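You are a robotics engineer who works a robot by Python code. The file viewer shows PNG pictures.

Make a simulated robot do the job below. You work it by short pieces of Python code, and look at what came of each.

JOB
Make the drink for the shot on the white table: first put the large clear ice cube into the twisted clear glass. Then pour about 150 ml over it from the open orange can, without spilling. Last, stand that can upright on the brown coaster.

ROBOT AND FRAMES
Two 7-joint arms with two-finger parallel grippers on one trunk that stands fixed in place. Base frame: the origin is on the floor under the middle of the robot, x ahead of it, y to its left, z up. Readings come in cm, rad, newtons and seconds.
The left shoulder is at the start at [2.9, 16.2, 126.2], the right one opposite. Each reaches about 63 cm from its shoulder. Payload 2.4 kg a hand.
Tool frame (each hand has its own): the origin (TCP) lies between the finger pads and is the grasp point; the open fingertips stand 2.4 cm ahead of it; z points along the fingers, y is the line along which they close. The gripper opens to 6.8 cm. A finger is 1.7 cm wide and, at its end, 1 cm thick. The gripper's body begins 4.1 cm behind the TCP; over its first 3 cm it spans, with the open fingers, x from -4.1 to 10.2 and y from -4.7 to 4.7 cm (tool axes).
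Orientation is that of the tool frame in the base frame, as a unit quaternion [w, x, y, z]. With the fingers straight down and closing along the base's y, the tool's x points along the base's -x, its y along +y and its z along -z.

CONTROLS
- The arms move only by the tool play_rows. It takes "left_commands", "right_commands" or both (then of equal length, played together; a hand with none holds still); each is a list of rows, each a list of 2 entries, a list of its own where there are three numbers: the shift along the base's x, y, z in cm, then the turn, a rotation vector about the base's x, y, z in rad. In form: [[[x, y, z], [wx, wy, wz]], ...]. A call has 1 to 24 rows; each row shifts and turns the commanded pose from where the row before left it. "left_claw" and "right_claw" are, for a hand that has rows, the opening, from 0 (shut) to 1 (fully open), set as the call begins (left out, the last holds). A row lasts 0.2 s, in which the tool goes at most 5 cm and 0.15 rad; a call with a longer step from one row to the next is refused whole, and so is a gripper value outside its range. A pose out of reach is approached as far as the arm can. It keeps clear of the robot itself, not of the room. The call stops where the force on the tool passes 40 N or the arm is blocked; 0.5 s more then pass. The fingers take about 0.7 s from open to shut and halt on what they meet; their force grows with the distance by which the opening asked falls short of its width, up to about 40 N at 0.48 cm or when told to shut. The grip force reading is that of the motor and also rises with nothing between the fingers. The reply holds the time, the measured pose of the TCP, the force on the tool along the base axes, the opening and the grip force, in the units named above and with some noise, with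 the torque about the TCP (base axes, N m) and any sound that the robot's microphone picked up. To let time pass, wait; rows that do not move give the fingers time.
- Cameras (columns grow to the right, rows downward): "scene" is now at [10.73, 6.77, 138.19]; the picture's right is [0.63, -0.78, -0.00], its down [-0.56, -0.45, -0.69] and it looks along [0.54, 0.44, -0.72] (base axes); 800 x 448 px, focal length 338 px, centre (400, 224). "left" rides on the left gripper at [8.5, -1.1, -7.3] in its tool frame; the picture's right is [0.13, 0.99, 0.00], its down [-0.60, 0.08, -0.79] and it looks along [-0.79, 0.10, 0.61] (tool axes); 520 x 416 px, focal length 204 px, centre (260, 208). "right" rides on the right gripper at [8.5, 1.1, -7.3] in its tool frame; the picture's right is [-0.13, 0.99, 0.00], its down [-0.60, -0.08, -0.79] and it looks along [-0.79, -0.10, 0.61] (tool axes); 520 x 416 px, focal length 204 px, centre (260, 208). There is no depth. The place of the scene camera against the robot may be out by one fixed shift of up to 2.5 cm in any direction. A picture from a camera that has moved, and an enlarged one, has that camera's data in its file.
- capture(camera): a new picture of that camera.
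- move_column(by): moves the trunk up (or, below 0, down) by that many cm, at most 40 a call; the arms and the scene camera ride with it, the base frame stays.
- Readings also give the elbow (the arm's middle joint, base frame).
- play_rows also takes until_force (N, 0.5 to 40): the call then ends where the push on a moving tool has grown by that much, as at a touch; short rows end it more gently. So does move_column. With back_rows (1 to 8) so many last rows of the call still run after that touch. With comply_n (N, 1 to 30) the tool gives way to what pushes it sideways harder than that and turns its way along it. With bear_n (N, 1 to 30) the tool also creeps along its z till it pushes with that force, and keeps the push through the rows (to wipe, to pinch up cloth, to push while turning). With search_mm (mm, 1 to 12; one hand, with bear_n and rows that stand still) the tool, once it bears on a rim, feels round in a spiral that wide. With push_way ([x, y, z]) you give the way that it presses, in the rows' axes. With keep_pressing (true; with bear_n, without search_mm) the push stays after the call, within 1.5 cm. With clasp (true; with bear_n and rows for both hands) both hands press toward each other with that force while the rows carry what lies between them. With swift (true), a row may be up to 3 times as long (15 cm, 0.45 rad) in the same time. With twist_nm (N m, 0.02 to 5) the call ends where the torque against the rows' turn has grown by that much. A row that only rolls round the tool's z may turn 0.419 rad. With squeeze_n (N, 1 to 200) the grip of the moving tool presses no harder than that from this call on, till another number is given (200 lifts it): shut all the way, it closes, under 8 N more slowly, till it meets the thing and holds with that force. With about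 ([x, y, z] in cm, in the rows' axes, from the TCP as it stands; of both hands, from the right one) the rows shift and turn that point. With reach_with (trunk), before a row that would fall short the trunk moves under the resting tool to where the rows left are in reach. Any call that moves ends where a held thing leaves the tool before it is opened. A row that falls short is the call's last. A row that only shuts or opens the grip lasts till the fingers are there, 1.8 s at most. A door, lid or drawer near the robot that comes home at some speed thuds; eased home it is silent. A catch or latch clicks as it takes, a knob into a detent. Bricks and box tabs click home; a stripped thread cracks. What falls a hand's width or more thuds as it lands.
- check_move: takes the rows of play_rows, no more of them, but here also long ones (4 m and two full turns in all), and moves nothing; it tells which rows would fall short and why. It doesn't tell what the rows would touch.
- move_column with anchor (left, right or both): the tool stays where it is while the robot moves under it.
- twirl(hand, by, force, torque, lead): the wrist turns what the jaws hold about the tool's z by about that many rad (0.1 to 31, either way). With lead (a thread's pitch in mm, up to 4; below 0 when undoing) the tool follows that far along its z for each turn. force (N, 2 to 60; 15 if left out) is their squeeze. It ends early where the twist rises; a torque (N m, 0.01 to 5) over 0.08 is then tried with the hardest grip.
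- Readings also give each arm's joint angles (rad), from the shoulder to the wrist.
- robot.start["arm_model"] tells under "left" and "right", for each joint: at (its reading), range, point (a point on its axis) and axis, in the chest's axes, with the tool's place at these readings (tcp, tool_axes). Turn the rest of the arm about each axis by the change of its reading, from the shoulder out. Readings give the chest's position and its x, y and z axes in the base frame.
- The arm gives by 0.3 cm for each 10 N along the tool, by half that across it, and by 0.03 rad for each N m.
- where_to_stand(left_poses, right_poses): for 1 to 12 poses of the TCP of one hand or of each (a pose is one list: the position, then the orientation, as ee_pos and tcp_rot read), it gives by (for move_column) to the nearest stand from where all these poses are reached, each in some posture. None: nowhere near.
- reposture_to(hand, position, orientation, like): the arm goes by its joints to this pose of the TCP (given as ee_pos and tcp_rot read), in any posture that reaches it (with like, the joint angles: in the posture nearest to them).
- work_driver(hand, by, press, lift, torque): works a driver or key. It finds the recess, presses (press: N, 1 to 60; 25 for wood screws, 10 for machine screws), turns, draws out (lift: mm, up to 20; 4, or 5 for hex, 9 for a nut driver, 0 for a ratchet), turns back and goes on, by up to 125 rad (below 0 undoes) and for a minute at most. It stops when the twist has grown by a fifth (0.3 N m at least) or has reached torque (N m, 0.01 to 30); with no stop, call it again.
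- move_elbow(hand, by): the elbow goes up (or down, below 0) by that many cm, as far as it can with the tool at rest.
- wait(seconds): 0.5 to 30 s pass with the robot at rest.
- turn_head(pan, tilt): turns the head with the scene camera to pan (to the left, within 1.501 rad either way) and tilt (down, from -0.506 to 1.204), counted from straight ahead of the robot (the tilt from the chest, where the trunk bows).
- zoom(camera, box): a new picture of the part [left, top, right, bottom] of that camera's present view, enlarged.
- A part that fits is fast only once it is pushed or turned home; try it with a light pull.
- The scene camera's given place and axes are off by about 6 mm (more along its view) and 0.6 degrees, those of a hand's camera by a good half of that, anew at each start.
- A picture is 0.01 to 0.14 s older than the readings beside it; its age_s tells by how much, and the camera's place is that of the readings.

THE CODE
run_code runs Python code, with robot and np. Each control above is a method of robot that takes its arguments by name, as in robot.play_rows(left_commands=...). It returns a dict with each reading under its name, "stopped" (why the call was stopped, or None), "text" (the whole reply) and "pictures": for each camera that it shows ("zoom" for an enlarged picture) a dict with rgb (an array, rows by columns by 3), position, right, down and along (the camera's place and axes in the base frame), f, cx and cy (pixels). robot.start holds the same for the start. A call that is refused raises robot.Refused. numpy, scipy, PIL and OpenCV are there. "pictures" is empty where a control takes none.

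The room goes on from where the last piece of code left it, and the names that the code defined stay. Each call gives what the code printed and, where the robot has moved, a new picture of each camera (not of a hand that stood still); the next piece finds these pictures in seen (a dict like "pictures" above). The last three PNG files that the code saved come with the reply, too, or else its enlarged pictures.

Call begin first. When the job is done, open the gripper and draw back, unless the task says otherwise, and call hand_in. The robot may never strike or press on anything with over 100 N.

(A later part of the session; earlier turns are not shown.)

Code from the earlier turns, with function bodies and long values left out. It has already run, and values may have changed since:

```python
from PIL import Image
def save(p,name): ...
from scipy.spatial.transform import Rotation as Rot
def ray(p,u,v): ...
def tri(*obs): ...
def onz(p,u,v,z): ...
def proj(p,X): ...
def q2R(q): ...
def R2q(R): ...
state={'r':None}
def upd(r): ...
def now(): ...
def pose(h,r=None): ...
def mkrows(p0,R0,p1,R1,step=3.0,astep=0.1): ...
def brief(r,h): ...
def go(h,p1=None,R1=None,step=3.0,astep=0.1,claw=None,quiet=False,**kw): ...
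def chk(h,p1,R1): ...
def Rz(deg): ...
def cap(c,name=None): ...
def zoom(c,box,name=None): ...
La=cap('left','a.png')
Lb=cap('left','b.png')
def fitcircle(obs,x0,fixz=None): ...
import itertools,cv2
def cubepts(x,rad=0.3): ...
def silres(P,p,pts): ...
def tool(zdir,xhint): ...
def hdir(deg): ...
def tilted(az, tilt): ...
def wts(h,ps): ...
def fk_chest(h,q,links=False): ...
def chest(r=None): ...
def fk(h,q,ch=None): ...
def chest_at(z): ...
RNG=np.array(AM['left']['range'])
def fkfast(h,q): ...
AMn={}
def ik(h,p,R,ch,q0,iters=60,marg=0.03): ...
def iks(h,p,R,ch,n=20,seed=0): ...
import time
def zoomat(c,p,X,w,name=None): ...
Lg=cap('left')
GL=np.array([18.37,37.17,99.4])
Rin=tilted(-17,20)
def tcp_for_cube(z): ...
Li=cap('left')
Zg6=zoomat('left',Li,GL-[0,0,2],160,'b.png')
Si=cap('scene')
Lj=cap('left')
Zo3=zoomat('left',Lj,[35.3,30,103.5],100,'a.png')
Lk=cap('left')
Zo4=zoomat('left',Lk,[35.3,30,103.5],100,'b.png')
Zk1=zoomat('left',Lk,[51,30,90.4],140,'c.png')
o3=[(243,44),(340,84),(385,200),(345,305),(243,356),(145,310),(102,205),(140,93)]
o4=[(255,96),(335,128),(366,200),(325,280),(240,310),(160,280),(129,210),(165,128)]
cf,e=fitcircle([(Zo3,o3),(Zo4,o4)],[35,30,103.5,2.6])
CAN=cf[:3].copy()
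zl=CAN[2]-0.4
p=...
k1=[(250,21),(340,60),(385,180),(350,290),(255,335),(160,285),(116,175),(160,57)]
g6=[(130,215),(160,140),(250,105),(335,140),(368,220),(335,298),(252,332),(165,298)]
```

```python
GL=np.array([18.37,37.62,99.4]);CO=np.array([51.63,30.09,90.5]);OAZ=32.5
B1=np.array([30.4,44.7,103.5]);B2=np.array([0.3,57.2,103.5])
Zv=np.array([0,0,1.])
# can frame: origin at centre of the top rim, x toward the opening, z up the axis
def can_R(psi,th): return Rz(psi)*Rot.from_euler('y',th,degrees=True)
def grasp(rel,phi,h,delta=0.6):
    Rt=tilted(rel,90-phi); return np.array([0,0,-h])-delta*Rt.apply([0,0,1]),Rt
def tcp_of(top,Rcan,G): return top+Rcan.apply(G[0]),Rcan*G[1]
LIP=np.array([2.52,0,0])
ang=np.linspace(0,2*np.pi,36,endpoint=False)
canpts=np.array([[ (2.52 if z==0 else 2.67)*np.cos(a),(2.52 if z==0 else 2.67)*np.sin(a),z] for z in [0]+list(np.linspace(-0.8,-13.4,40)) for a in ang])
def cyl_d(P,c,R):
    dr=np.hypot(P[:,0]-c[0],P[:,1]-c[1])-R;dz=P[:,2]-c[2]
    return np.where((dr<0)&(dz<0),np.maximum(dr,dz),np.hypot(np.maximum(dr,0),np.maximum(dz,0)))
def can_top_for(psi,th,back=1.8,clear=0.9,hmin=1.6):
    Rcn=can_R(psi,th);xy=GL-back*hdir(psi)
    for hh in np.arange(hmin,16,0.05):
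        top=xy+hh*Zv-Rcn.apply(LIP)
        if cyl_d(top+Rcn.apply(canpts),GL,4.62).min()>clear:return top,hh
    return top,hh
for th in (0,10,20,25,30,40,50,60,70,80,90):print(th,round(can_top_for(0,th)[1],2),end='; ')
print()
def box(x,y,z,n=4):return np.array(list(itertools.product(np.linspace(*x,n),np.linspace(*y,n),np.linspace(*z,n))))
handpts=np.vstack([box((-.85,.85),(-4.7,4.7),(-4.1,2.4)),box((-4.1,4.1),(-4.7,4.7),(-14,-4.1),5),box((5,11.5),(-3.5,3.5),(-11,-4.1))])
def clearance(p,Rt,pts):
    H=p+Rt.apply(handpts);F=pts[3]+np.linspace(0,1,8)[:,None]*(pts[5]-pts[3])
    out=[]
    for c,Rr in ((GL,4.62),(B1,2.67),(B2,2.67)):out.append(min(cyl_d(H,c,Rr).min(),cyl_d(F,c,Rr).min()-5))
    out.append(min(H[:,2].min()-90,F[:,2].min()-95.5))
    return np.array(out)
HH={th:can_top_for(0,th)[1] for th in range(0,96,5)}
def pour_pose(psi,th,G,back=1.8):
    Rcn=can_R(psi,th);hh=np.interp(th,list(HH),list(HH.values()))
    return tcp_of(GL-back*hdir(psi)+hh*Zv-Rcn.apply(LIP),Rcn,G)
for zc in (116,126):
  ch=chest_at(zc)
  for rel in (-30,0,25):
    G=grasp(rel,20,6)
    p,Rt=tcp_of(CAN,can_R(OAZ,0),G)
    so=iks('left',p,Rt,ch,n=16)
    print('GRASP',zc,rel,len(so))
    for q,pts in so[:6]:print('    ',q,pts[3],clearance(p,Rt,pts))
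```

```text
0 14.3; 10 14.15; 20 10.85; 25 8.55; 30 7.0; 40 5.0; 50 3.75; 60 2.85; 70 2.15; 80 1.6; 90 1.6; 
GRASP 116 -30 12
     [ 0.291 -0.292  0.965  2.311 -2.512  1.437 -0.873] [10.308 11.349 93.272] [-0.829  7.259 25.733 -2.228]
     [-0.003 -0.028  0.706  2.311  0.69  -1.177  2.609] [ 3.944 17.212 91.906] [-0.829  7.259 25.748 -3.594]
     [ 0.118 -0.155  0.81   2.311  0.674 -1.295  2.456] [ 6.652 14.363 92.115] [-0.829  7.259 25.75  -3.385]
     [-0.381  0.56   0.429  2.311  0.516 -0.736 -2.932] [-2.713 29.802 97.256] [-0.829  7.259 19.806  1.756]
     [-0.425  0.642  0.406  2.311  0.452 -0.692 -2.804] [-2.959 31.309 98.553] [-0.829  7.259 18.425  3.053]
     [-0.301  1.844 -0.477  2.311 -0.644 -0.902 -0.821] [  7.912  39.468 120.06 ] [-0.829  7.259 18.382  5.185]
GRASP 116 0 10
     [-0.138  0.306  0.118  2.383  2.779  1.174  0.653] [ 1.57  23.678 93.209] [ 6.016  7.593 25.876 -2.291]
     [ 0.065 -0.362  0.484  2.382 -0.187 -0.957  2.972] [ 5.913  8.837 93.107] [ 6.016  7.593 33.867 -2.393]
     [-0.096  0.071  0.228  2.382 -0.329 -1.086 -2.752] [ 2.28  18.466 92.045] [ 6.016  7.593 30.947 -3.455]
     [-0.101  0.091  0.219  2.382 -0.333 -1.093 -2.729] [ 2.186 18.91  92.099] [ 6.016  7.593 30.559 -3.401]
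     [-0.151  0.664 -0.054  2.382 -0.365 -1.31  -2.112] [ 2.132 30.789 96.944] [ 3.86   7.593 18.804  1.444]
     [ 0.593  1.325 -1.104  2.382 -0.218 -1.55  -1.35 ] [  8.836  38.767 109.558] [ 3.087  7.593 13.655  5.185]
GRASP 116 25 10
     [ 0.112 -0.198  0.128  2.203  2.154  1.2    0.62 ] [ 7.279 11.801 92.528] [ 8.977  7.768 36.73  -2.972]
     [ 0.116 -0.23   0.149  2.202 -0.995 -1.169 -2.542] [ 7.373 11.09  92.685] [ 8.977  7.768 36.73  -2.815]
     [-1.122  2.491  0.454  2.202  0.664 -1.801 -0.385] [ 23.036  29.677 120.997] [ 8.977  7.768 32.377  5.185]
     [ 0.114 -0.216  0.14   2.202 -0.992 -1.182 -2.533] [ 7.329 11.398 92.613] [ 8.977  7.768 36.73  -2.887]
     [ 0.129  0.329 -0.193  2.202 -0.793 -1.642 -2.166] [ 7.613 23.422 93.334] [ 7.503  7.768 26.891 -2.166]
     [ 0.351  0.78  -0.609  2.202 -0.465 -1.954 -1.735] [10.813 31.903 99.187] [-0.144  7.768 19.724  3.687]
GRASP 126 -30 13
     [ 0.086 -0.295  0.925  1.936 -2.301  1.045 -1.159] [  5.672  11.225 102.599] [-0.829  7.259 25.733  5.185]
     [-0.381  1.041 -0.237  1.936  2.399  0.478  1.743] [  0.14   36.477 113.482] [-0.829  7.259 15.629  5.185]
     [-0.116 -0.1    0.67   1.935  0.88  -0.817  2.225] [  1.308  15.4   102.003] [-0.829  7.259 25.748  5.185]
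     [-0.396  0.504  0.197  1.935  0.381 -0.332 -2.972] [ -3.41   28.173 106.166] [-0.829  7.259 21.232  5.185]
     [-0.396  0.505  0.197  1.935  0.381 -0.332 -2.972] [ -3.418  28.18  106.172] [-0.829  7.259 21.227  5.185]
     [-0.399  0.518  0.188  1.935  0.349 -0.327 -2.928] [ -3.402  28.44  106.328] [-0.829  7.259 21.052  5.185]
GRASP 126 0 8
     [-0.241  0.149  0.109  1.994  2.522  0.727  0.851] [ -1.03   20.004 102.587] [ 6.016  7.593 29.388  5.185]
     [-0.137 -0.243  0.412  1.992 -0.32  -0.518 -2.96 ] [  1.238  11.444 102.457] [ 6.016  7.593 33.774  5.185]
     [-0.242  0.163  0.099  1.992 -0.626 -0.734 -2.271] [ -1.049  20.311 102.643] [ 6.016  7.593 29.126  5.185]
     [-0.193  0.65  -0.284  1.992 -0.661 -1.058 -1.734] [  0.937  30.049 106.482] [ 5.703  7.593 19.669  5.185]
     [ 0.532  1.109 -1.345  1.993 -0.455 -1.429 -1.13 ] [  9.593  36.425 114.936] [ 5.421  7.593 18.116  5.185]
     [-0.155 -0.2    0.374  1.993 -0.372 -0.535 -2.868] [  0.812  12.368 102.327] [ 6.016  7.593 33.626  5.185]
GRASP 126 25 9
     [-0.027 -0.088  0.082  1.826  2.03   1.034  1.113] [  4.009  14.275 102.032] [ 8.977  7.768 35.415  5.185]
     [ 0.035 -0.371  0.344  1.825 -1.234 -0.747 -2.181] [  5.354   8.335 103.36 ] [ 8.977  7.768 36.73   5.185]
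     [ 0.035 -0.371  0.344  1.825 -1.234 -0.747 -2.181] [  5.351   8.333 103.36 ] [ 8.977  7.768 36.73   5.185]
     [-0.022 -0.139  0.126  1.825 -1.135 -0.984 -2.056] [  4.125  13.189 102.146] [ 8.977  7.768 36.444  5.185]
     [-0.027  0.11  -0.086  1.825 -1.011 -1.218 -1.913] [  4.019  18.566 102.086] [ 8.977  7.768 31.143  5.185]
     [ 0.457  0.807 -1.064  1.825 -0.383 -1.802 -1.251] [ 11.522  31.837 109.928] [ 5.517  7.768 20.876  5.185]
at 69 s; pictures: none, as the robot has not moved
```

```python
def track(h,poses,ch,q0):
    q=np.array(q0);Q=[];E=[];C=[];EL=[]
    for p,Rt in poses:
        q,e,pts=ik(h,p,Rt,ch,q,iters=30);Q.append(q);E.append(e);C.append(clearance(p,Rt,pts));EL.append(pts[3])
    return np.array(Q),np.array(E),np.array(C),np.array(EL)
def interp(a,b,n):
    w=(b[1]*a[1].inv()).as_rotvec();return [(a[0]+(b[0]-a[0])*t,Rot.from_rotvec(w*t)*a[1]) for t in np.linspace(0,1,n+1)[1:]]
t0=time.time()
for zc in (121,126,132):
  ch=chest_at(zc)
  for rel in (0,25):
    G=grasp(rel,20,6)
    a=tcp_of(CAN,can_R(OAZ,0),G)
    q0,e,_=ik('left',*a,ch,[-0.19,0.65,-0.28,2,-0.66,-1.06,-1.73])
    for psi in (-60,-40,-20,0,20,40):
        b=(a[0]+[0,0,11],a[1]);c=pour_pose(psi,0,G)
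        poses=interp(a,b,3)+interp(b,c,10)+[pour_pose(psi,th,G) for th in range(5,91,5)]
        Q,E,C,EL=track('left',poses,ch,q0)
        m=np.minimum(Q-RNG[:,0],RNG[:,1]-Q).min(0)
        print(zc,rel,psi,'err',round(E.max(),2),'marg',m.round(2),'|J6|',np.abs(Q[:,5]).min().round(2),'clr',C.min(0).round(1),'elb',EL[12].round(0),EL[-1].round(0))
print(time.time()-t0)
```

```text
121 0 -60 err 22.89 marg [0.03 1.05 1.07 0.03 0.61 0.03 0.03] |J6| 0.42 clr [1.8 4.  6.7 8. ] elb [  2.  33. 104.] [  3.  40. 120.]
121 0 -40 err 19.05 marg [0.03 1.01 0.94 0.03 0.82 0.03 0.03] |J6| 0.45 clr [1.8 4.5 6.9 7.7] elb [ -0.  32. 103.] [ -0.  40. 118.]
121 0 -20 err 15.15 marg [0.03 0.8  0.86 0.03 1.03 0.03 0.03] |J6| 0.42 clr [1.8 5.2 8.  8. ] elb [-16.  28. 112.] [ -3.  39. 117.]
121 0 0 err 12.72 marg [0.03 0.59 1.05 0.03 1.4  0.03 0.03] |J6| 0.32 clr [ 1.8  5.5 12.7  8. ] elb [-18.  23. 111.] [ -6.  38. 116.]
121 0 20 err 12.38 marg [0.03 0.51 0.93 0.03 1.24 0.03 0.03] |J6| 0.03 clr [ 1.8  6.3 15.1  8. ] elb [-18.  22. 111.] [ -6.  38. 116.]
121 0 40 err 14.86 marg [0.03 0.03 1.1  0.03 1.11 0.06 0.03] |J6| 0.06 clr [ 1.8  6.4 16.   8. ] elb [-18.  17. 110.] [ -6.  38. 116.]
121 25 -60 err 25.74 marg [0.03 0.83 0.93 0.03 0.93 0.03 0.03] |J6| 0.47 clr [0.8 4.3 6.9 3.6] elb [  0.  32. 104.] [  3.  40. 118.]
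121 25 -40 err 13.53 marg [0.03 0.82 1.16 0.03 1.71 0.03 0.03] |J6| 0.44 clr [0.8 5.3 7.9 3.6] elb [-16.  28. 112.] [ -1.  40. 118.]
121 25 -20 err 10.87 marg [0.03 0.6  1.15 0.03 1.76 0.03 0.03] |J6| 0.36 clr [ 0.8  6.3 11.2  3.6] elb [-17.  23. 111.] [ -5.  38. 116.]
121 25 0 err 12.59 marg [0.03 0.54 1.1  0.03 1.51 0.03 0.03] |J6| 0.22 clr [ 0.8  6.1 14.2  3.6] elb [-18.  22. 111.] [ -7.  37. 116.]
121 25 20 err 11.05 marg [0.03 0.35 1.15 0.03 1.5  0.03 0.03] |J6| 0.13 clr [ 0.8  6.7 16.   3.6] elb [-18.  17. 110.] [ -4.  39. 117.]
121 25 40 err 11.99 marg [0.03 0.03 1.21 0.03 1.16 0.03 0.03] |J6| 1.51 clr [ 0.8  6.  15.7  1.4] elb [ -5.  34. 107.] [ -0.  40. 118.]
126 0 -60 err 14.12 marg [0.03 1.11 1.41 0.08 0.76 0.27 0.03] |J6| 0.16 clr [1.8 4.  6.3 8.9] elb [ -5.  38. 120.] [ -5.  38. 121.]
126 0 -40 err 11.96 marg [0.03 1.05 1.29 0.05 0.84 0.17 0.03] |J6| 0.17 clr [1.8 4.5 6.1 8.9] elb [-12.  34. 118.] [ -6.  38. 121.]
126 0 -20 err 14.91 marg [0.03 0.82 1.42 0.03 1.62 0.09 0.03] |J6| 0.26 clr [1.8 5.2 8.  8.9] elb [-16.  28. 116.] [ -3.  39. 122.]
126 0 0 err 10.64 marg [0.03 0.65 1.42 0.03 1.51 0.09 0.03] |J6| 0.33 clr [ 1.8  5.5 12.7  8.9] elb [-17.  24. 115.] [ -6.  38. 121.]
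126 0 20 err 8.7 marg [0.03 0.5  1.5  0.03 1.4  0.1  0.03] |J6| 0.24 clr [ 1.8  6.3 16.5  8.9] elb [-18.  18. 115.] [ -6.  38. 120.]
126 0 40 err 7.8 marg [0.03 0.31 1.56 0.03 1.3  0.19 0.12] |J6| 0.19 clr [ 1.8  6.4 16.8  8.9] elb [-18.  16. 114.] [ -6.  38. 120.]
126 25 -60 err 15.84 marg [0.03 0.78 1.31 0.03 0.38 0.29 0.03] |J6| 0.2 clr [0.8 4.3 6.2 7.8] elb [-12.  34. 118.] [-11.  34. 118.]
126 25 -40 err 12.58 marg [0.03 0.78 1.54 0.03 1.98 0.13 0.03] |J6| 0.27 clr [0.8 5.3 7.9 7.8] elb [-15.  28. 116.] [ -3.  39. 121.]
126 25 -20 err 8.65 marg [0.03 0.64 1.5  0.03 2.05 0.07 0.03] |J6| 0.35 clr [ 0.8  6.3 11.2  7.8] elb [-17.  24. 115.] [ -6.  38. 120.]
126 25 0 err 8.43 marg [0.03 0.44 1.56 0.03 1.89 0.03 0.03] |J6| 0.24 clr [ 0.8  6.1 14.2  7.8] elb [-18.  20. 115.] [ -5.  38. 121.]
126 25 20 err 7.19 marg [0.03 0.32 1.73 0.03 1.6  0.03 0.34] |J6| 0.28 clr [ 0.8  6.7 16.9  7.8] elb [-18.  16. 114.] [ -1.  39. 122.]
126 25 40 err 11.07 marg [0.27 0.31 1.92 0.03 1.39 0.03 0.03] |J6| 1.53 clr [ 0.8  6.  18.4  6.7] elb [-11.  28. 111.] [  1.  40. 122.]
132 0 -60 err 0.02 marg [0.03 1.   1.71 0.29 0.68 0.3  0.84] |J6| 0.01 clr [1.8 4.  6.3 8.9] elb [ -3.  38. 124.] [ -4.  39. 127.]
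132 0 -40 err 0.02 marg [0.03 1.   1.54 0.26 0.75 0.41 1.06] |J6| 0.08 clr [1.8 4.5 6.1 8.9] elb [-10.  35. 123.] [ -5.  38. 127.]
132 0 -20 err 0.02 marg [0.03 0.75 1.46 0.23 0.81 0.33 1.12] |J6| 0.12 clr [1.8 5.2 8.  8.9] elb [-15.  27. 119.] [ -5.  38. 126.]
132 0 0 err 10.47 marg [0.03 0.69 1.8  0.09 1.62 0.35 0.03] |J6| 0.06 clr [ 1.8  5.5 12.7  8.9] elb [-17.  25. 121.] [ -5.  38. 126.]
132 0 20 err 8.3 marg [0.03 0.46 1.78 0.03 1.61 0.21 0.03] |J6| 0.15 clr [ 1.8  6.3 17.2  8.9] elb [-18.  19. 120.] [ -6.  37. 123.]
132 0 40 err 3.08 marg [0.03 0.36 1.89 0.03 1.5  0.3  0.53] |J6| 0.42 clr [ 1.8  6.4 19.5  8.9] elb [-18.  16. 119.] [ -6.  37. 123.]
132 25 -60 err 0.31 marg [0.03 0.71 1.56 0.22 0.18 0.49 0.95] |J6| 0.04 clr [0.8 4.3 6.2 7.8] elb [-10.  34. 123.] [-11.  34. 123.]
132 25 -40 err 0.02 marg [0.03 0.7  1.49 0.18 0.14 0.45 1.04] |J6| 0.12 clr [0.8 5.3 7.9 7.8] elb [-14.  27. 118.] [-10.  34. 122.]
132 25 -20 err 10.54 marg [0.03 0.67 1.78 0.13 1.95 0.31 0.03] |J6| 0.08 clr [ 0.8  6.3 11.2  7.8] elb [-17.  25. 121.] [ -6.  38. 126.]
132 25 0 err 1.85 marg [0.03 0.4  1.77 0.03 1.95 0.05 0.03] |J6| 0.13 clr [ 0.8  6.1 14.2  7.8] elb [-18.  19. 120.] [ -5.  37. 122.]
132 25 20 err 2.81 marg [0.03 0.37 2.02 0.03 1.87 0.03 0.52] |J6| 0.5 clr [ 0.8  6.7 16.9  7.8] elb [-18.  17. 119.] [ -2.  38. 123.]
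132 25 40 err 3.42 marg [0.25 0.71 2.27 0.03 1.66 0.03 0.79] |J6| 1.35 clr [ 0.8  6.  19.5  7.8] elb [-13.  26. 117.] [  0.  38. 122.]
12.899717330932617
at 69 s; pictures: none, as the robot has not moved
```

```python
def rod(a,th):
    th=np.asarray(th)[...,None,None];K=np.array([[0,-a[2],a[1]],[a[2],0,-a[0]],[-a[1],a[0],0]])
    return np.eye(3)+np.sin(th)*K+(1-np.cos(th))*(K@K)
def sp1(a,u,v):
    u=u-np.sum(u*a,-1,keepdims=True)*a;v=v-np.sum(v*a,-1,keepdims=True)*a
    return np.arctan2(np.sum(np.cross(u,v)*a,-1),np.sum(u*v,-1))
def dec3(ax,M):
    a,b,c=ax;t=M@c;out=[]
    A_=a@c-(a@b)*(b@c);B_=a@np.cross(b,c);C_=t@a-(a@b)*(b@c)
    for sg in (1,-1):
        t2=np.arctan2(B_,A_)+sg*np.arccos(np.clip(C_/np.hypot(A_,B_),-1,1))
        R2=rod(b,t2);t1=sp1(a,R2@c,t);R3=np.swapaxes(rod(a,t1)@R2,-1,-2)@M
        t3=sp1(c,np.broadcast_to(b,t.shape),R3@b);out.append(np.stack([t1,t2,t3],-1))
    return out
SW=np.radians(np.arange(-180,180,5.))
def aik(p,Rt,ch,h='left'):
    m=AMn[h];c,A=ch;pt=A.T@(np.asarray(p)-c-np.array([0.6,0.3,-0.15]));Rtot=A.T@Rt.as_matrix()@m['T'].T
    S_=m['point'][1];W0=m['point'][5];E0=m['point'][3];W=pt+Rtot@(W0-m['tcp']);D=np.linalg.norm(W-S_)
    q4=np.linspace(0.3,2.9,300);Ws=E0+rod(m['axis'][3],q4-m['at'][3])@(W0-E0);ds=np.linalg.norm(Ws-S_,axis=1)
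    if D>ds.max() or D<ds.min():return None
    q4=np.interp(-D,-ds,q4);R4=rod(m['axis'][3],q4-m['at'][3]);w=E0+R4@(W0-E0)-S_;w/=np.linalg.norm(w)
    n=(W-S_)/D
    def fr(u,e):
        e=e-(e@u)*u;e/=np.linalg.norm(e);return np.stack([u,e,np.cross(u,e)],1)
    Rs=rod(n,SW)@(fr(n,np.array([0,0,-1.]))@fr(w,E0-S_).T)
    Rw=np.swapaxes(Rs@R4,-1,-2)@Rtot
    Q=[]
    mid=RNG.mean(1)
    for a in dec3(m['axis'][:3],Rs):
        for b in dec3(m['axis'][4:],Rw):
            q=np.concatenate([a+m['at'][:3],np.full((len(SW),1),q4),b+m['at'][4:]],1)
            Q.append((q-mid+np.pi)%(2*np.pi)-np.pi+mid)
    Q=np.array(Q);El=(S_+Rs@(E0-S_))@A.T+c
    return Q,np.minimum(Q-RNG[:,0],RNG[:,1]-Q).min(-1),El
def bestpath(poses,ch,maxstep=0.35):
    prev=None;hist=[]
    for p,Rt in poses:
        o=aik(p,Rt,ch)
        if o is None:return -9,None,None
        Q,M,El=o
        M=np.where(((El[:,1]>20)&(El[:,2]>102))[None],M,-1)
        Q=Q.reshape(-1,7);M=M.reshape(-1);El=np.tile(El,(4,1))
        if prev is None:val=M.copy();cost=np.zeros(len(M));bp=None
        else:
            d=np.abs(Q[:,None]-prev[0][None]).max(-1)
            v=np.where(d<maxstep,np.minimum(prev[1][None],M[:,None]),-5);cc=prev[2][None]+d**2
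            bp=np.argmax(v-0.02*cc,1);val=v[np.arange(len(M)),bp];cost=cc[np.arange(len(M)),bp]
        prev=(Q,val,cost);hist.append((Q,El,bp))
    i=np.argmax(val-0.02*cost);best=val[i];Qs=[];Es=[]
    for Q,El,bp in hist[::-1]:
        Qs.append(Q[i]);Es.append(El[i])
        if bp is not None:i=bp[i]
    return best,np.array(Qs[::-1]),np.array(Es[::-1])
t0=time.time()
for zc in (116,126,134):
  for rel in (-15,0,25,90):
    G=grasp(rel,20,6)
    for psi in (-90,-60,-40,-20,0,20,40):
        b,Q,El=bestpath([pour_pose(psi,th,G) for th in range(0,91,5)],chest_at(zc))
        if b>0.1:print(zc,rel,psi,round(b,2),Q[0].round(1),Q[9].round(1),Q[-1].round(1),El[0].round(0),El[-1].round(0))
print(time.time()-t0)
```

```text
116 -15 -40 0.31 [ 1.6  2.2 -1.7  1.5 -0.3  1.7 -1.7] [ 1.1  2.2 -1.4  1.7 -0.8  1.4 -1.5] [ 0.7  2.2 -0.9  2.  -1.3  1.6 -0.8] [ -9.  36. 116.] [ -2.  37. 126.]
116 -15 -20 0.11 [ 2.9  0.8  1.5  1.8 -2.1 -1.9  0.2] [ 2.6  0.6  1.6  1.9 -2.2 -1.3  0.4] [ 2.   0.1  1.6  2.  -2.3 -1.2  0.8] [  9.  35. 130.] [ 26.  22. 124.]
116 -15 0 0.13 [ 2.8  0.7  1.4  2.2 -1.9 -1.8  0.1] [ 2.5  0.5  1.5  2.2 -2.  -1.3  0.4] [ 1.9  0.1  1.5  2.1 -2.2 -1.5  1. ] [  9.  34. 131.] [ 27.  22. 121.]
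116 0 -60 0.3 [ 1.   2.1 -1.6  1.4 -0.   1.7 -2.1] [ 1.1  2.2 -1.4  1.7 -0.8  1.3 -1.7] [ 0.9  2.2 -1.   2.1 -1.6  1.4 -1. ] [ -4.  38. 122.] [ -4.  36. 126.]
116 0 -40 0.14 [ 1.5  2.4 -1.7  1.7 -0.3  1.4 -1.7] [ 1.5  2.4 -1.5  1.9 -1.1  1.4 -1.2] [ 1.4  2.1 -1.3  2.2 -1.6  1.9 -0.6] [-12.  34. 117.] [ -6.  38. 119.]
116 0 -20 0.14 [ 2.8  0.8  1.4  2.  -2.  -1.9  0.1] [ 2.1  0.5  1.5  2.2 -1.8 -1.6  0.1] [ 1.4  0.1  1.3  2.2 -1.8 -1.6  0.5] [  9.  34. 130.] [ 27.  20. 112.]
116 25 -90 0.22 [ 0.9  2.  -1.4  1.2 -0.   1.8 -2.1] [ 1.7  2.1 -1.6  1.6 -1.   1.4 -1.9] [ 1.6  2.3 -1.4  2.3 -1.8  1.2 -1.5] [ -1.  39. 121.] [-11.  35. 117.]
116 90 -90 0.2 [-0.8  0.4  1.6  2.2  1.8 -1.1  2.5] [-0.9  0.3  1.2  2.1  1.8 -0.6  1.5] [-1.   0.3  1.1  2.2  2.3 -0.3  0.3] [-12.  28. 102.] [-15.  24. 103.]
126 -15 -60 0.15 [ 0.7  1.7 -1.6  1.  -0.   1.9 -2.5] [ 0.9  1.8 -1.6  1.4 -0.8  1.3 -2. ] [ 0.3  1.9 -0.9  1.9 -1.6  1.3 -1. ] [  3.  40. 126.] [  3.  39. 132.]
126 -15 -40 0.5 [ 1.3  2.  -2.1  1.3 -0.   1.5 -2.3] [ 0.7  2.  -1.6  1.6 -0.5  1.  -1.9] [ 0.1  2.1 -0.9  1.9 -1.3  1.1 -0.8] [ -5.  39. 127.] [  4.  38. 136.]
126 -15 -20 0.37 [ 0.9  2.1 -2.   1.7  0.4  1.2 -2.6] [ 0.5  2.1 -1.6  1.9 -0.1  0.7 -1.9] [-0.1  2.2 -0.9  1.9 -0.9  0.9 -0.7] [ -6.  38. 132.] [  7.  37. 138.]
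126 -15 0 0.29 [ 2.6  1.1  1.7  2.  -1.8 -1.7 -0.1] [ 2.4  0.8  1.9  2.1 -1.8 -1.   0.3] [ 1.7  0.2  1.9  2.  -2.  -1.2  1.1] [  8.  38. 133.] [ 26.  23. 128.]
126 0 -60 0.39 [ 1.3  1.9 -2.1  1.2 -0.   1.6 -2.3] [ 1.3  2.  -1.8  1.6 -0.9  1.1 -1.8] [ 0.9  2.  -1.4  2.1 -1.9  1.3 -0.8] [ -2.  40. 126.] [ -3.  39. 131.]
126 0 -40 0.38 [ 1.   2.1 -2.   1.6  0.3  1.3 -2.5] [ 0.8  2.2 -1.7  1.8 -0.5  0.7 -1.8] [ 0.4  2.1 -1.1  2.1 -1.6  1.  -0.4] [ -5.  38. 131.] [  1.  38. 136.]
126 0 -20 0.31 [ 2.7  1.1  1.7  1.9 -1.8 -1.7 -0. ] [ 2.3  0.8  1.9  2.1 -1.7 -1.1  0. ] [ 1.7  0.1  1.9  2.2 -1.7 -0.9  0.7] [  7.  39. 133.] [ 27.  20. 128.]
126 0 0 0.17 [ 2.5  1.1  1.8  2.2 -1.5 -1.8 -0.2] [ 1.9  0.7  2.   2.3 -1.3 -1.4  0.1] [ 1.8  0.1  2.   2.2 -1.8 -0.9  1.1] [  9.  38. 132.] [ 26.  20. 130.]
126 25 -90 0.29 [ 1.3  1.7 -2.1  1.  -0.   1.7 -2.3] [ 2.1  2.1 -2.1  1.5 -1.2  1.3 -2. ] [ 1.7  2.3 -2.   2.2 -2.2  0.9 -1.3] [  1.  40. 125.] [-10.  36. 124.]
126 25 -60 0.15 [ 2.6  1.1  1.8  1.6 -2.  -1.7  0.2] [ 1.9  0.8  2.   1.9 -1.4 -1.5 -0.3] [ 1.7  0.2  2.   2.4 -0.7 -1.1 -0.6] [  8.  39. 132.] [ 26.  22. 127.]
126 90 -90 0.45 [-0.2  0.2  1.5  2.1  1.5 -1.5  2.2] [-0.5  0.1  1.2  1.8  1.7 -0.8  1.1] [-0.6  0.1  1.1  1.8  2.1 -0.6 -0. ] [ -3.  22. 104.] [-10.  20. 106.]
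134 -15 -40 0.33 [-0.8  0.9  0.6  1.  -0.7  1.7 -2.1] [-0.8  0.9  0.8  1.4 -1.5  1.5 -1.5] [-0.8  1.2  0.5  1.7 -1.9  1.7 -0.8] [ -5.  36. 124.] [ -1.  39. 128.]
134 -15 -20 0.29 [-0.7  0.4  1.1  1.5 -1.1  1.6 -1.7] [-0.8  0.6  0.9  1.7 -1.7  1.5 -1.2] [-0.8  1.1  0.6  1.8 -1.9  1.7 -0.5] [ -9.  28. 117.] [ -3.  38. 126.]
134 -15 0 0.27 [-0.6  0.1  1.2  1.8 -1.3  1.4 -1.4] [-0.7  0.3  1.   1.9 -1.9  1.5 -0.9] [-0.9  1.   0.6  1.8 -1.8  1.7 -0.1] [-10.  21. 114.] [ -5.  37. 125.]
134 -15 20 0.28 [ 0.1  1.7 -1.9  2.1 -1.5 -1.4 -0.4] [ 0.2  1.9 -1.7  2.1 -1.2 -0.4 -0.2] [-0.6  2.  -0.7  1.9 -0.6  0.6 -0.3] [  1.  40. 135.] [  9.  38. 141.]
134 0 -60 0.33 [-0.4  1.4 -0.7  0.8  0.2  1.7 -2.6] [-0.1  1.7 -1.1  1.4 -0.1  0.7 -2.4] [-0.3  1.9 -0.7  1.9 -1.9  0.8 -0.5] [  2.  40. 129.] [  6.  39. 139.]
134 0 -40 0.29 [-0.7  0.6  1.   1.3 -1.   1.6 -1.8] [-0.7  0.6  1.   1.6 -1.8  1.5 -1.4] [-0.8  1.   0.6  2.  -2.3  1.7 -0.7] [ -9.  32. 119.] [ -5.  36. 124.]
134 0 -20 0.51 [-0.   1.7 -1.7  1.7 -1.9 -1.4  0. ] [-0.4  1.9 -1.2  1.9 -1.8 -0.5 -0. ] [-0.6  2.  -0.6  2.  -1.6  0.6  0. ] [  2.  40. 135.] [  9.  38. 141.]
134 0 0 0.21 [ 2.3  1.4  2.1  2.  -1.5 -1.6 -0.2] [ 2.   1.   2.3  2.1 -1.1 -0.9 -0.2] [ 1.5  0.1  2.2  2.  -1.6 -0.9  1.1] [  5.  40. 135.] [ 26.  21. 131.]
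134 0 20 0.12 [ 0.2  1.7 -1.9  2.2 -1.2 -1.6 -0.5] [ 0.9  1.9 -2.2  2.3 -0.3 -0.6 -1.2] [ 1.2  1.8 -1.9  2.   1.5 -1.2 -2.6] [  1.  40. 133.] [ -1.  40. 134.]
134 25 -90 0.15 [ 0.1  1.3 -1.   0.5 -0.   1.9 -2.4] [-0.9  1.1  0.5  1.2 -1.1  1.1 -2.2] [-0.9  0.7  0.7  2.  -2.5  1.  -1.5] [  5.  38. 126.] [-10.  34. 123.]
134 25 -60 0.36 [-0.6  0.6  1.   1.3  2.1 -1.5  1.4] [-0.7  0.5  1.   1.7  1.3 -1.3  1.5] [-0.7  0.5  0.7  2.2  0.3 -1.4  2. ] [ -8.  31. 118.] [-10.  29. 118.]
134 25 -40 0.29 [-0.6  0.2  1.2  1.7  1.8 -1.4  1.7] [-0.7  0.2  1.1  1.9  1.1 -1.3  1.8] [-0.7  0.4  0.6  2.2  0.2 -1.6  2.3] [-10.  24. 115.] [-10.  28. 117.]
134 25 -20 0.26 [-0.1  1.7 -1.7  2.  -1.5 -1.4 -0.2] [-0.8  1.9 -1.   2.1 -0.8 -0.9 -0.8] [-0.9  2.2 -0.4  2.2  0.7 -0.9 -2. ] [  2.  40. 135.] [ 13.  37. 140.]
134 25 0 0.13 [-0.9  1.7 -0.9  2.2 -1.1 -1.7 -0.4] [-0.2  1.8 -1.3  2.3 -0.4 -1.  -1. ] [-0.3  1.7 -0.6  2.2  1.  -1.3 -2.2] [  4.  40. 133.] [  5.  40. 135.]
134 90 -90 0.48 [-0.6  0.2  1.1  1.8  1.7 -1.   1.9] [-0.4  0.1  1.1  1.5  1.9 -0.8  0.7] [-0.5  0.1  1.   1.4  2.4 -0.8 -0.4] [-10.  22. 114.] [ -7.  21. 112.]
134 90 -60 0.18 [ 0.6  1.7 -2.1  2.2 -1.  -1.4 -0.4] [ 0.3  1.4 -1.9  1.8 -0.7 -1.7 -1.1] [-0.4  1.2 -1.   1.7 -0.9 -1.8 -2. ] [  0.  40. 135.] [ -1.  38. 124.]
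134 90 -40 0.19 [-0.6  1.6 -0.8  2.3  2.5  1.8  2.7] [-0.7  1.1 -0.5  1.9  2.4  1.7  1.7] [-0.7  0.9 -0.4  1.8  2.2  1.8  0.8] [  3.  40. 132.] [ -6.  34. 121.]
134 90 -20 0.14 [-0.8  0.2  0.3  2.4 -0.9 -1.2 -1.7] [-0.7  0.2  0.1  2.  -1.1 -1.4 -2.1] [-0.6  0.3  0.   1.8 -1.3 -1.6 -2.8] [-14.  21. 117.] [ -9.  24. 114.]
21.39512038230896
at 69 s; pictures: none, as the robot has not moved
```

```python
r=upd(robot.move_column(by=10));brief(r,'left');print(r['chest position'])
r=go('left',[40,31,128],None)
G=grasp(0,20,6)
pa,Ra=tcp_of(CAN,can_R(OAZ,0),G);print(pa,R2q(Ra))
Q,M,El=aik(pa+[5,3,26],Ra,chest())
for b in range(4):
    for i in range(0,len(SW),2):
        if M[b,i]>0.15 and El[i,1]>20:print(b,np.degrees(SW[i]).round(),Q[b,i].round(2),El[i].round(0))
```

```text
left t 70.4 pos [42.06, 30.94, 122.73] q [0.038, 0.956, -0.14, 0.256] F [-0.5, -0.9, 1.0] gap 6.74 grip 0.1 elbow [11.34, 34.86, 138.88] J [-0.38, 2.232, 0.316, 1.529, 2.262, -0.909, 2.978] stopped None
[1.47, 0.04, 126.08]
left t 71.2 pos [40.05, 31.16, 128.26] q [0.037, 0.956, -0.139, 0.257] F [-0.2, -0.6, -0.1] gap 6.74 grip 0.0 elbow [9.55, 34.24, 140.51] J [-0.229, 2.244, 0.325, 1.494, 2.299, -1.086, 2.972] stopped None
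[34.907 29.972 97.635] [-0.16050332865552333, 0.7864268008395825, 0.22922250889486018, 0.5506619741980218]
0 100.0 [-0.55  1.85  0.63  2.24 -2.61  1.36  1.62] [  9.  39. 132.]
0 110.0 [-0.34  1.98  0.35  2.24 -2.58  1.27  1.76] [  9.  38. 135.]
0 120.0 [-0.25  2.13  0.18  2.24 -2.56  1.18  1.91] [  9.  36. 138.]
0 130.0 [-0.22  2.28  0.07  2.24 -2.56  1.1   2.06] [ 10.  34. 141.]
1 100.0 [-0.55  1.85  0.63  2.24  0.53 -1.36 -1.52] [  9.  39. 132.]
1 110.0 [-0.34  1.98  0.35  2.24  0.56 -1.27 -1.38] [  9.  38. 135.]
1 120.0 [-0.25  2.13  0.18  2.24  0.58 -1.18 -1.23] [  9.  36. 138.]
1 130.0 [-0.22  2.28  0.07  2.24  0.58 -1.1  -1.08] [ 10.  34. 141.]
2 80.0 [ 1.25  1.37 -1.02  2.24 -2.7   1.51  1.33] [ 10.  39. 125.]
2 90.0 [ 2.05  1.39 -1.89  2.24 -2.65  1.44  1.48] [ 10.  39. 128.]
3 20.0 [ 0.6   0.51  0.12  2.24 -0.03 -1.72 -2.75] [ 16.  28. 110.]
3 30.0 [ 0.58  0.67  0.04  2.24  0.06 -1.72 -2.59] [ 15.  31. 111.]
3 40.0 [ 0.58  0.82 -0.04  2.24  0.15 -1.7  -2.43] [ 14.  33. 113.]
3 50.0 [ 0.61  0.97 -0.15  2.24  0.23 -1.67 -2.27] [ 13.  36. 116.]
3 60.0 [ 0.67  1.12 -0.29  2.24  0.31 -1.63 -2.11] [ 12.  37. 119.]
3 70.0 [ 0.83  1.26 -0.53  2.24  0.38 -1.57 -1.96] [ 11.  38. 122.]
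3 80.0 [ 1.25  1.37 -1.02  2.24  0.44 -1.51 -1.81] [ 10.  39. 125.]
3 90.0 [ 2.05  1.39 -1.89  2.24  0.49 -1.44 -1.66] [ 10.  39. 128.]
at 71 s; pictures: scene, right, left
```

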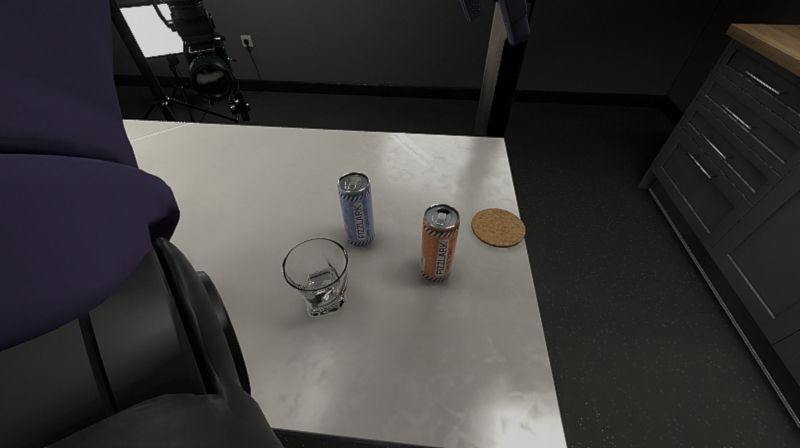

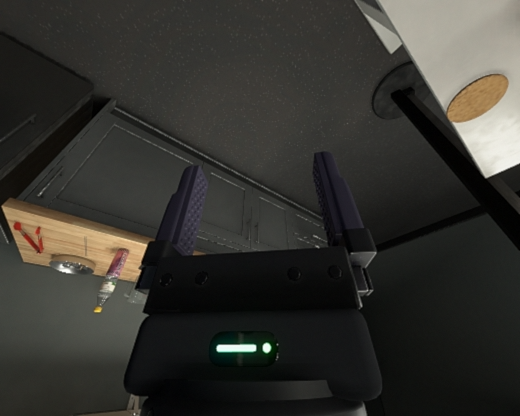

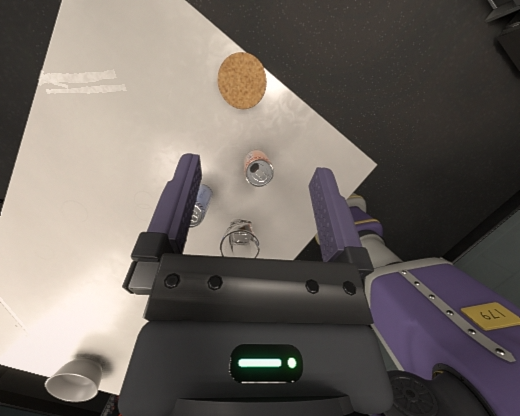

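```python
pr=np.array([43,33,127.]);Rr=Ra
Q,M,El=aik(pr,Rr,chest())
i=np.argmin(np.abs(SW-np.radians(60)));print(Q[3,i],M[3,i],El[i])
r=upd(robot.reposture_to(hand='left',position=list(pr),orientation=R2q(Rr),like=list(map(float,Q[3,i]))));brief(r,'left')
def rows_of(poses,start=None,h='left'):
    p0,R0=start or pose(h);rows=[]
    for p,Rt in poses:
        rows.append([list(map(float,p-p0)),list(map(float,(Rt*R0.inv()).as_rotvec()))]);p0,R0=p,Rt
    return rows
def chkp(poses,h='left'):
    return robot.check_move(**{h+'_commands':rows_of(poses,h=h)})['text']
za=Ra.apply([0,0,1])
pre=(pa-6*hdir(OAZ)+[0,0,2],Ra)
for psi in (-60,-50,-40,-30,-20,0):
    path=[(pre[0]+[0,0,12],Ra),pre,(pa,Ra),(pa+[0,0,11],Ra)]+[pour_pose(psi,th,G) for th in (0,10,20,30,40,50,60,70,80,90,60,30,0)]
    print(psi,chkp(path))
```

```text
[ 1.031  1.078 -0.546  2.055  0.371 -1.62  -2.152] 0.38677454795122146 [ 14.757  36.443 121.109]
left t 75.4 pos [42.96, 33.03, 127.1] q [-0.161, 0.786, 0.23, 0.551] F [-0.5, 0.4, -0.5] gap 6.74 grip 0.0 elbow [12.09, 38.37, 129.48] J [1.904, 1.265, -1.648, 2.051, 0.55, -1.424, -1.775] stopped None
-60 left hand would fall short: row 1, 2 (row 1: joint 4 at its end (1 is at the shoulder); short by 7.5 cm and 0.0 rad; another posture of the arm reaches the last pose; with reach_with the robot looks for a place from which the rows are in reach)
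-50 left hand would fall short: row 1, 2 (row 1: joint 4 at its end (1 is at the shoulder); short by 7.5 cm and 0.0 rad; another posture of the arm reaches the last pose; with reach_with the robot looks for a place from which the rows are in reach)
-40 left hand would fall short: row 1, 2 (row 1: joint 4 at its end (1 is at the shoulder); short by 7.5 cm and 0.0 rad; another posture of the arm reaches the last pose; with reach_with the robot looks for a place from which the rows are in reach)
-30 left hand would fall short: row 1, 2, 14 (row 1: joint 4 at its end (1 is at the shoulder); short by 7.5 cm and 0.0 rad; another posture of the arm reaches the last pose; with reach_with the robot looks for a place from which the rows are in reach)
-20 left hand would fall short: row 1, 2, 14, 15 (row 1: joint 4 at its end (1 is at the shoulder); short by 7.5 cm and 0.0 rad; another posture of the arm reaches the last pose; with reach_with the robot looks for a place from which the rows are in reach)
0 left hand would fall short: row 1, 2, 5 (row 1: joint 4 at its end (1 is at the shoulder); short by 7.5 cm and 0.0 rad; another posture of the arm reaches the last pose; with reach_with the robot looks for a place from which the rows are in reach)
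at 75 s; pictures: scene, left
```

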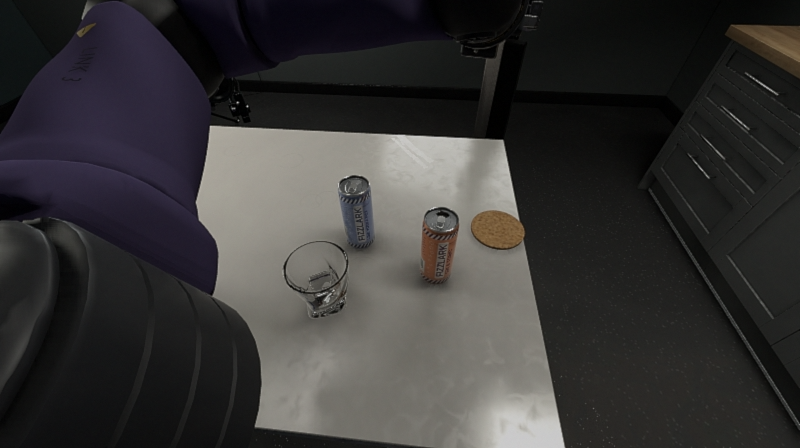

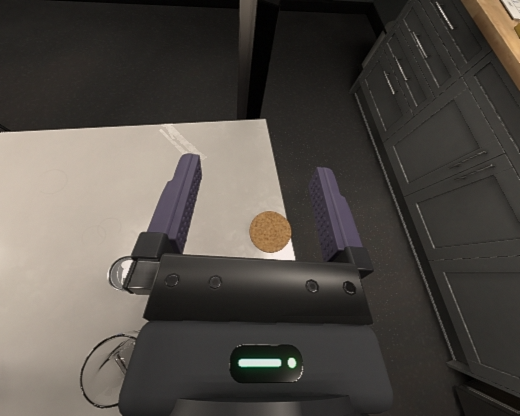

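```python
PSI=-45
def log(target=None):
    r=state['r'];p,Rt=pose('left');_,_,pts=fk('left',r['left_joint angles'])
    e='' if target is None else 'err %s %.3f'%((p-target[0]).round(2),(Rt*target[1].inv()).magnitude())
    print(e,'J',np.array(r['left_joint angles']).round(2),'elb',np.round(r['left_elbow']),'clr',clearance(p,Rt,pts).round(1),'ch',r['chest position'],'st',r['stopped'])
def goto(t,**kw):
    r=go('left',t[0],t[1],quiet=True,**kw);log(t);return r
b=(pa+[2,1.3,12],Ra);c=pour_pose(PSI,0,G)
goto(b,step=2)
for t in interp(b,c,5):
    r=goto(t,step=2,astep=0.07)
    if r['stopped']:break
```

```text
err [-0.1  -0.02 -0.15] 0.002 J [ 1.4   1.33 -1.9   2.27 -0.07 -1.47 -1.22] elb [ 11.  39. 124.] clr [10.9  8.6 22.7 17. ] ch [1.51, 0.21, 126.58] st None
err [-0.13  0.03  0.11] 0.009 J [ 1.34  1.72 -1.95  2.38 -0.33 -0.97 -1.26] elb [  2.  40. 126.] clr [ 8.2  6.  21.5 17. ] ch [1.22, 0.25, 126.61] st None
err [ 0.08 -0.15 -0.13] 0.009 J [ 1.48  2.05 -2.1   2.29 -0.81 -0.37 -1.02] elb [ -6.  39. 126.] clr [ 6.9  4.3 19.6 16.3] ch [1.29, 0.1, 126.33] st None
err [ 0.09 -0.07 -0.09] 0.002 J [ 2.08  2.48 -2.19  2.07 -1.    0.56 -1.15] elb [-12.  33. 117.] clr [ 6.7  4.1 14.1 16. ] ch [1.16, 0.22, 126.84] st None
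err [-0.02  0.25  0.2 ] 0.007 J [ 2.04  2.45 -2.06  1.8  -0.71  1.06 -1.5 ] elb [-12.  33. 118.] clr [ 6.7  5.8  9.1 16. ] ch [1.22, 0.06, 126.03] st None
err [-0.09 -0.03 -0.03] 0.004 J [ 2.06  2.35 -2.06  1.47 -0.64  1.49 -1.74] elb [-10.  35. 118.] clr [ 6.9  8.8  5.7 15.4] ch [1.22, 0.1, 126.03] st None
at 84 s; pictures: scene, left
```

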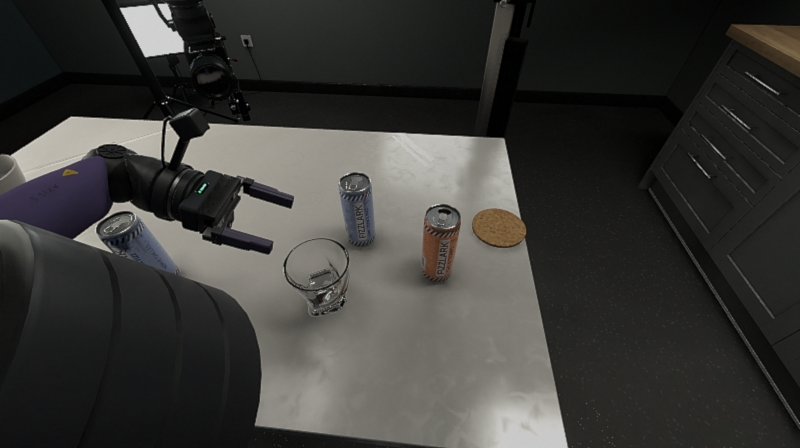

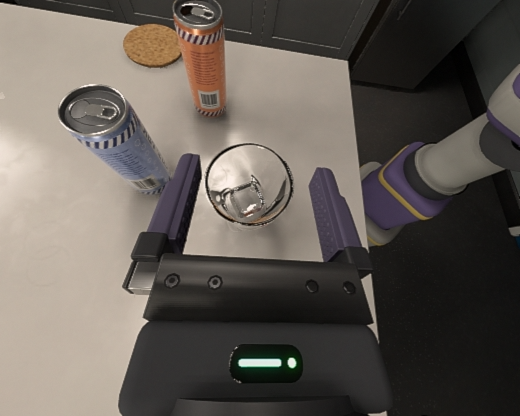

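```python
def weigh(sec=5,h='left'):
    r=upd(robot.wait(seconds=sec));return np.array(r[h+'_mean force'])
base={}
for k in range(3):print('th0',weigh(5))
for th in (10,20,30,40,50,60,70,80):
    r=goto(pour_pose(PSI,th,G),step=1.5,astep=0.05)
    if r['stopped']:break
    if th in (20,40,60,70,80):
        base[th]=weigh(6);print(th,base[th])
    if th==40:cap('scene','a.png')
```

```text
th0 [-0.03  0.1  -0.02]
th0 [-0.04  0.   -0.04]
th0 [-0.15 -0.01  0.07]
err [ 0.27  0.04 -0.02] 0.006 J [ 1.94  2.32 -1.96  1.53 -0.73  1.46 -1.67] elb [-11.  35. 121.] clr [ 7.   9.2  8.7 16.4] ch [1.21, 0.07, 126.03] st None
err [-0.38 -0.18 -0.05] 0.009 J [ 1.86  2.32 -1.96  1.58 -0.86  1.37 -1.67] elb [-11.  35. 121.] clr [ 4.3  9.6  8.7 13.6] ch [1.21, 0.07, 126.03] st None
20 [ 0.02 -0.16 -0.05]
err [0.29 0.07 0.15] 0.008 J [ 1.81  2.27 -2.01  1.61 -0.99  1.24 -1.63] elb [-10.  36. 122.] clr [ 2.2  9.4  8.5 10.7] ch [1.23, 0.08, 126.03] st None
err [-0.1   0.15 -0.04] 0.005 J [ 1.72  2.26 -1.99  1.7  -1.13  1.17 -1.52] elb [-10.  36. 124.] clr [ 1.9 10.4  8.9  9.4] ch [1.22, 0.06, 126.06] st None
40 [ 0.01 -0.07  0.01]
err [0.05 0.06 0.03] 0.004 J [ 1.62  2.23 -1.92  1.81 -1.3   1.13 -1.33] elb [-10.  37. 125.] clr [ 2.2  9.7 10.1  9.3] ch [1.15, 0.16, 126.06] st None
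err [-0.03  0.03 -0.05] 0.008 J [ 1.51  2.19 -1.85  1.91 -1.48  1.13 -1.13] elb [ -9.  37. 126.] clr [ 2.7  8.7 11.   9.4] ch [1.16, 0.16, 126.06] st None
60 [-0.01  0.14 -0.06]
err [ 0.02 -0.11  0.04] 0.004 J [ 1.42  2.14 -1.78  2.   -1.63  1.2  -0.93] elb [ -8.  38. 128.] clr [ 3.   8.1 12.1 10.1] ch [1.18, 0.16, 126.06] st None
70 [-0.01  0.    0.08]
err [ 0.06 -0.1   0.03] 0.005 J [ 1.35  2.06 -1.71  2.06 -1.77  1.31 -0.74] elb [ -6.  38. 128.] clr [ 3.3  7.5 13.5 10.5] ch [1.2, 0.15, 126.06] st None
80 [ 0.03  0.   -0.05]
at 138 s; pictures: scene, left, a.png
```

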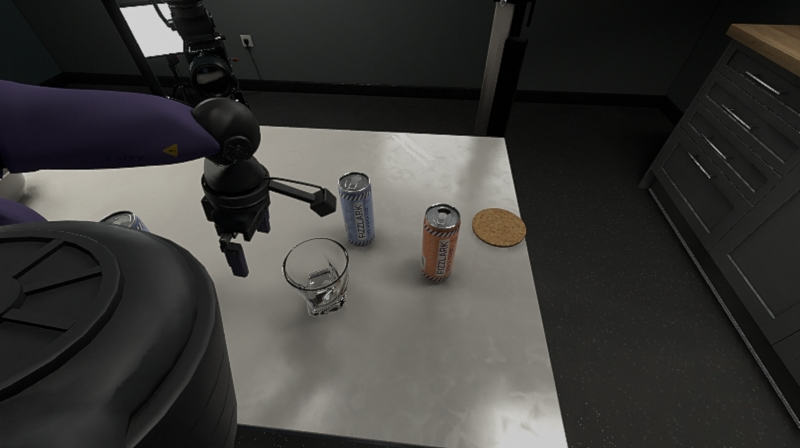

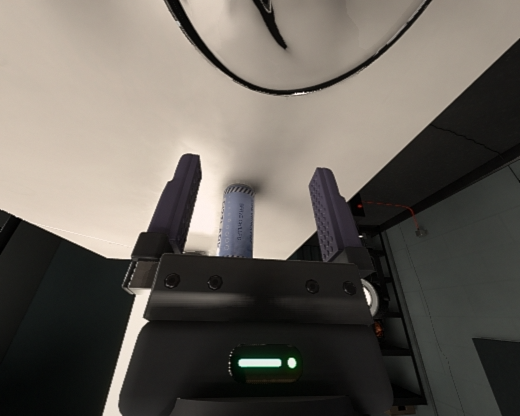

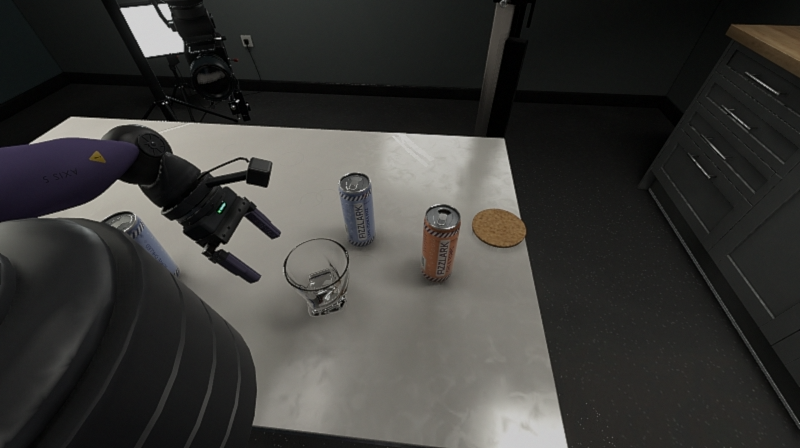

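```python
cmd={'left':pour_pose(PSI,80,G)}
def follow(poses,h='left',claw=None,show=True,**kw):
    # one row per pose, counted from the commanded pose
    for i in range(0,len(poses),24):
        part=poses[i:i+24];a={h+'_commands':rows_of(part,start=cmd[h])}
        if claw is not None:a[h+'_claw']=claw
        r=upd(robot.play_rows(**a,**kw))
        if r['stopped']:
            cmd[h]=pose(h);print('STOP',r['stopped']);break
        cmd[h]=part[-1]
    if show:log(cmd[h])
    return r
def line(t,step=1.5,astep=0.06,h='left',ease=False,**kw):
    a=cmd[h];n=int(max(1,np.ceil(np.linalg.norm(t[0]-a[0])/step),np.ceil((t[1]*a[1].inv()).magnitude()/astep)))
    ts=np.linspace(0,1,n+1)[1:]
    if ease:
        n=int(np.ceil(n*1.5));ts=np.linspace(0,1,n+1)[1:];ts=ts*ts*(3-2*ts)
    w=(t[1]*a[1].inv()).as_rotvec()
    return follow([(a[0]+(t[0]-a[0])*u,Rot.from_rotvec(w*u)*a[1]) for u in ts],h=h,**kw)
follow([pour_pose(PSI,th,G) for th in np.linspace(80,0,25)[1:]])
for t in interp(c,b,3):line(t)
line((pa+[-1.0,-0.64,11],Ra))
Lm=cap('left')
print(weigh(20))
```

```text
err [-0.15  0.06  0.  ] 0.005 J [ 2.03  2.33 -2.07  1.46 -0.61  1.49 -1.76] elb [-10.  35. 119.] clr [ 6.9  8.8  5.9 15.5] ch [1.23, 0.26, 126.19] st None
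err [ 0.18  0.09 -0.11] 0.012 J [ 1.94  2.41 -2.14  1.98 -0.69  0.66 -1.43] elb [-12.  34. 119.] clr [ 6.5  4.3 12.2 15.9] ch [1.17, 0.14, 126.34] st None
err [ 0.09 -0.1   0.03] 0.008 J [ 1.5   1.97 -2.09  2.34 -0.52 -0.54 -1.25] elb [ -5.  39. 126.] clr [ 7.3  4.8 20.6 16.6] ch [1.34, 0.2, 126.33] st None
err [ 0.29 -0.05 -0.16] 0.006 J [ 1.51  1.32 -2.01  2.27 -0.04 -1.46 -1.2 ] elb [ 11.  39. 124.] clr [11.1  8.8 23.1 17. ] ch [1.48, 0.07, 126.27] st None
err [ 0.   -0.06 -0.38] 0.005 J [ 1.43  1.31 -2.04  2.4  -0.14 -1.61 -1.14] elb [ 11.  39. 124.] clr [ 9.2  8.7 22.7 15.8] ch [1.52, 0.03, 126.41] st None
[0.01 0.01 0.07]
at 170 s; pictures: scene, left
```

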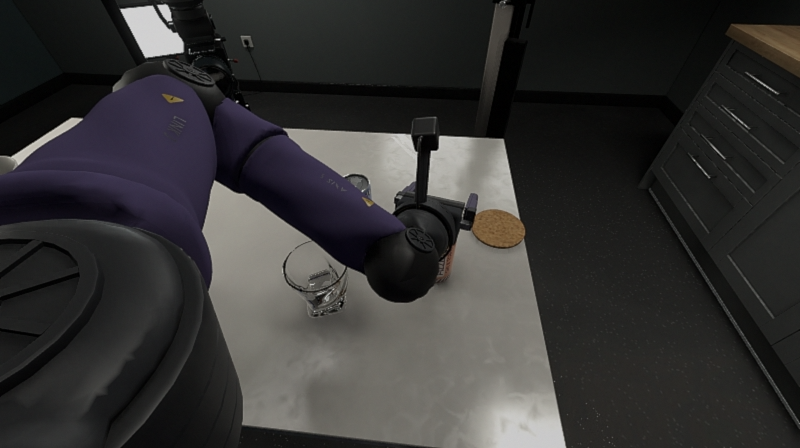

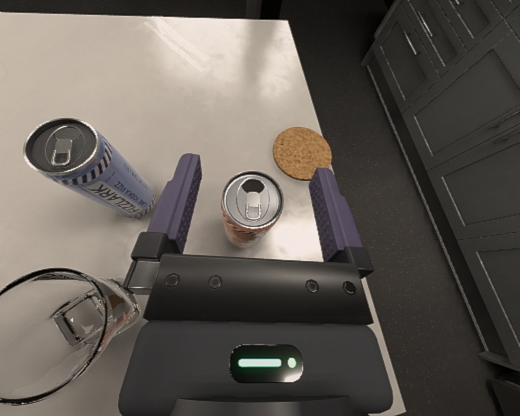

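```python
def overlay(p,name,circles=(),pts=()):
    im=np.ascontiguousarray(np.asarray(p['rgb']).astype(np.uint8)).copy()
    for c,Rr,Rot_ in circles:
        P=np.array([[Rr*np.cos(a),Rr*np.sin(a),0] for a in np.linspace(0,2*np.pi,48,endpoint=False)])
        if Rot_ is not None:P=Rot_.apply(P)
        for u,v in proj(p,P+c):cv2.circle(im,(int(round(u)),int(round(v))),1,(0,255,0),-1)
    for X in pts:
        u,v=proj(p,X);cv2.circle(im,(int(round(u)),int(round(v))),3,(255,0,0),-1)
    Image.fromarray(im).save(name)
Z=zoomat('left',Lm,CAN,110);overlay(Z,'a.png',[(CAN,2.52,None)],[CAN+1.22*hdir(OAZ)-[0,0,.4],CAN-1.86*hdir(OAZ)-[0,0,.35]])
line((pa-1.5*hdir(OAZ)+[0,0,7.5],Ra),step=0.7,until_force=4)
Ln=cap('left');Z=zoomat('left',Ln,CAN,200);overlay(Z,'b.png',[(CAN,2.52,None)],[CAN+1.22*hdir(OAZ)-[0,0,.4],CAN-1.86*hdir(OAZ)-[0,0,.35]])
p,Rt=pose('left');print(Rt.inv().apply(CAN-p))
```

```text
err [-0.01 -0.02 -0.14] 0.005 J [ 1.33  1.24 -2.08  2.31 -0.22 -1.61 -1.04] elb [ 12.  38. 122.] clr [ 7.2  8.1 22.6 12.5] ch [1.54, 0.02, 126.41] st None
[-0.756 -0.019  2.496]
at 172 s; pictures: scene, left, a.png, b.png
```

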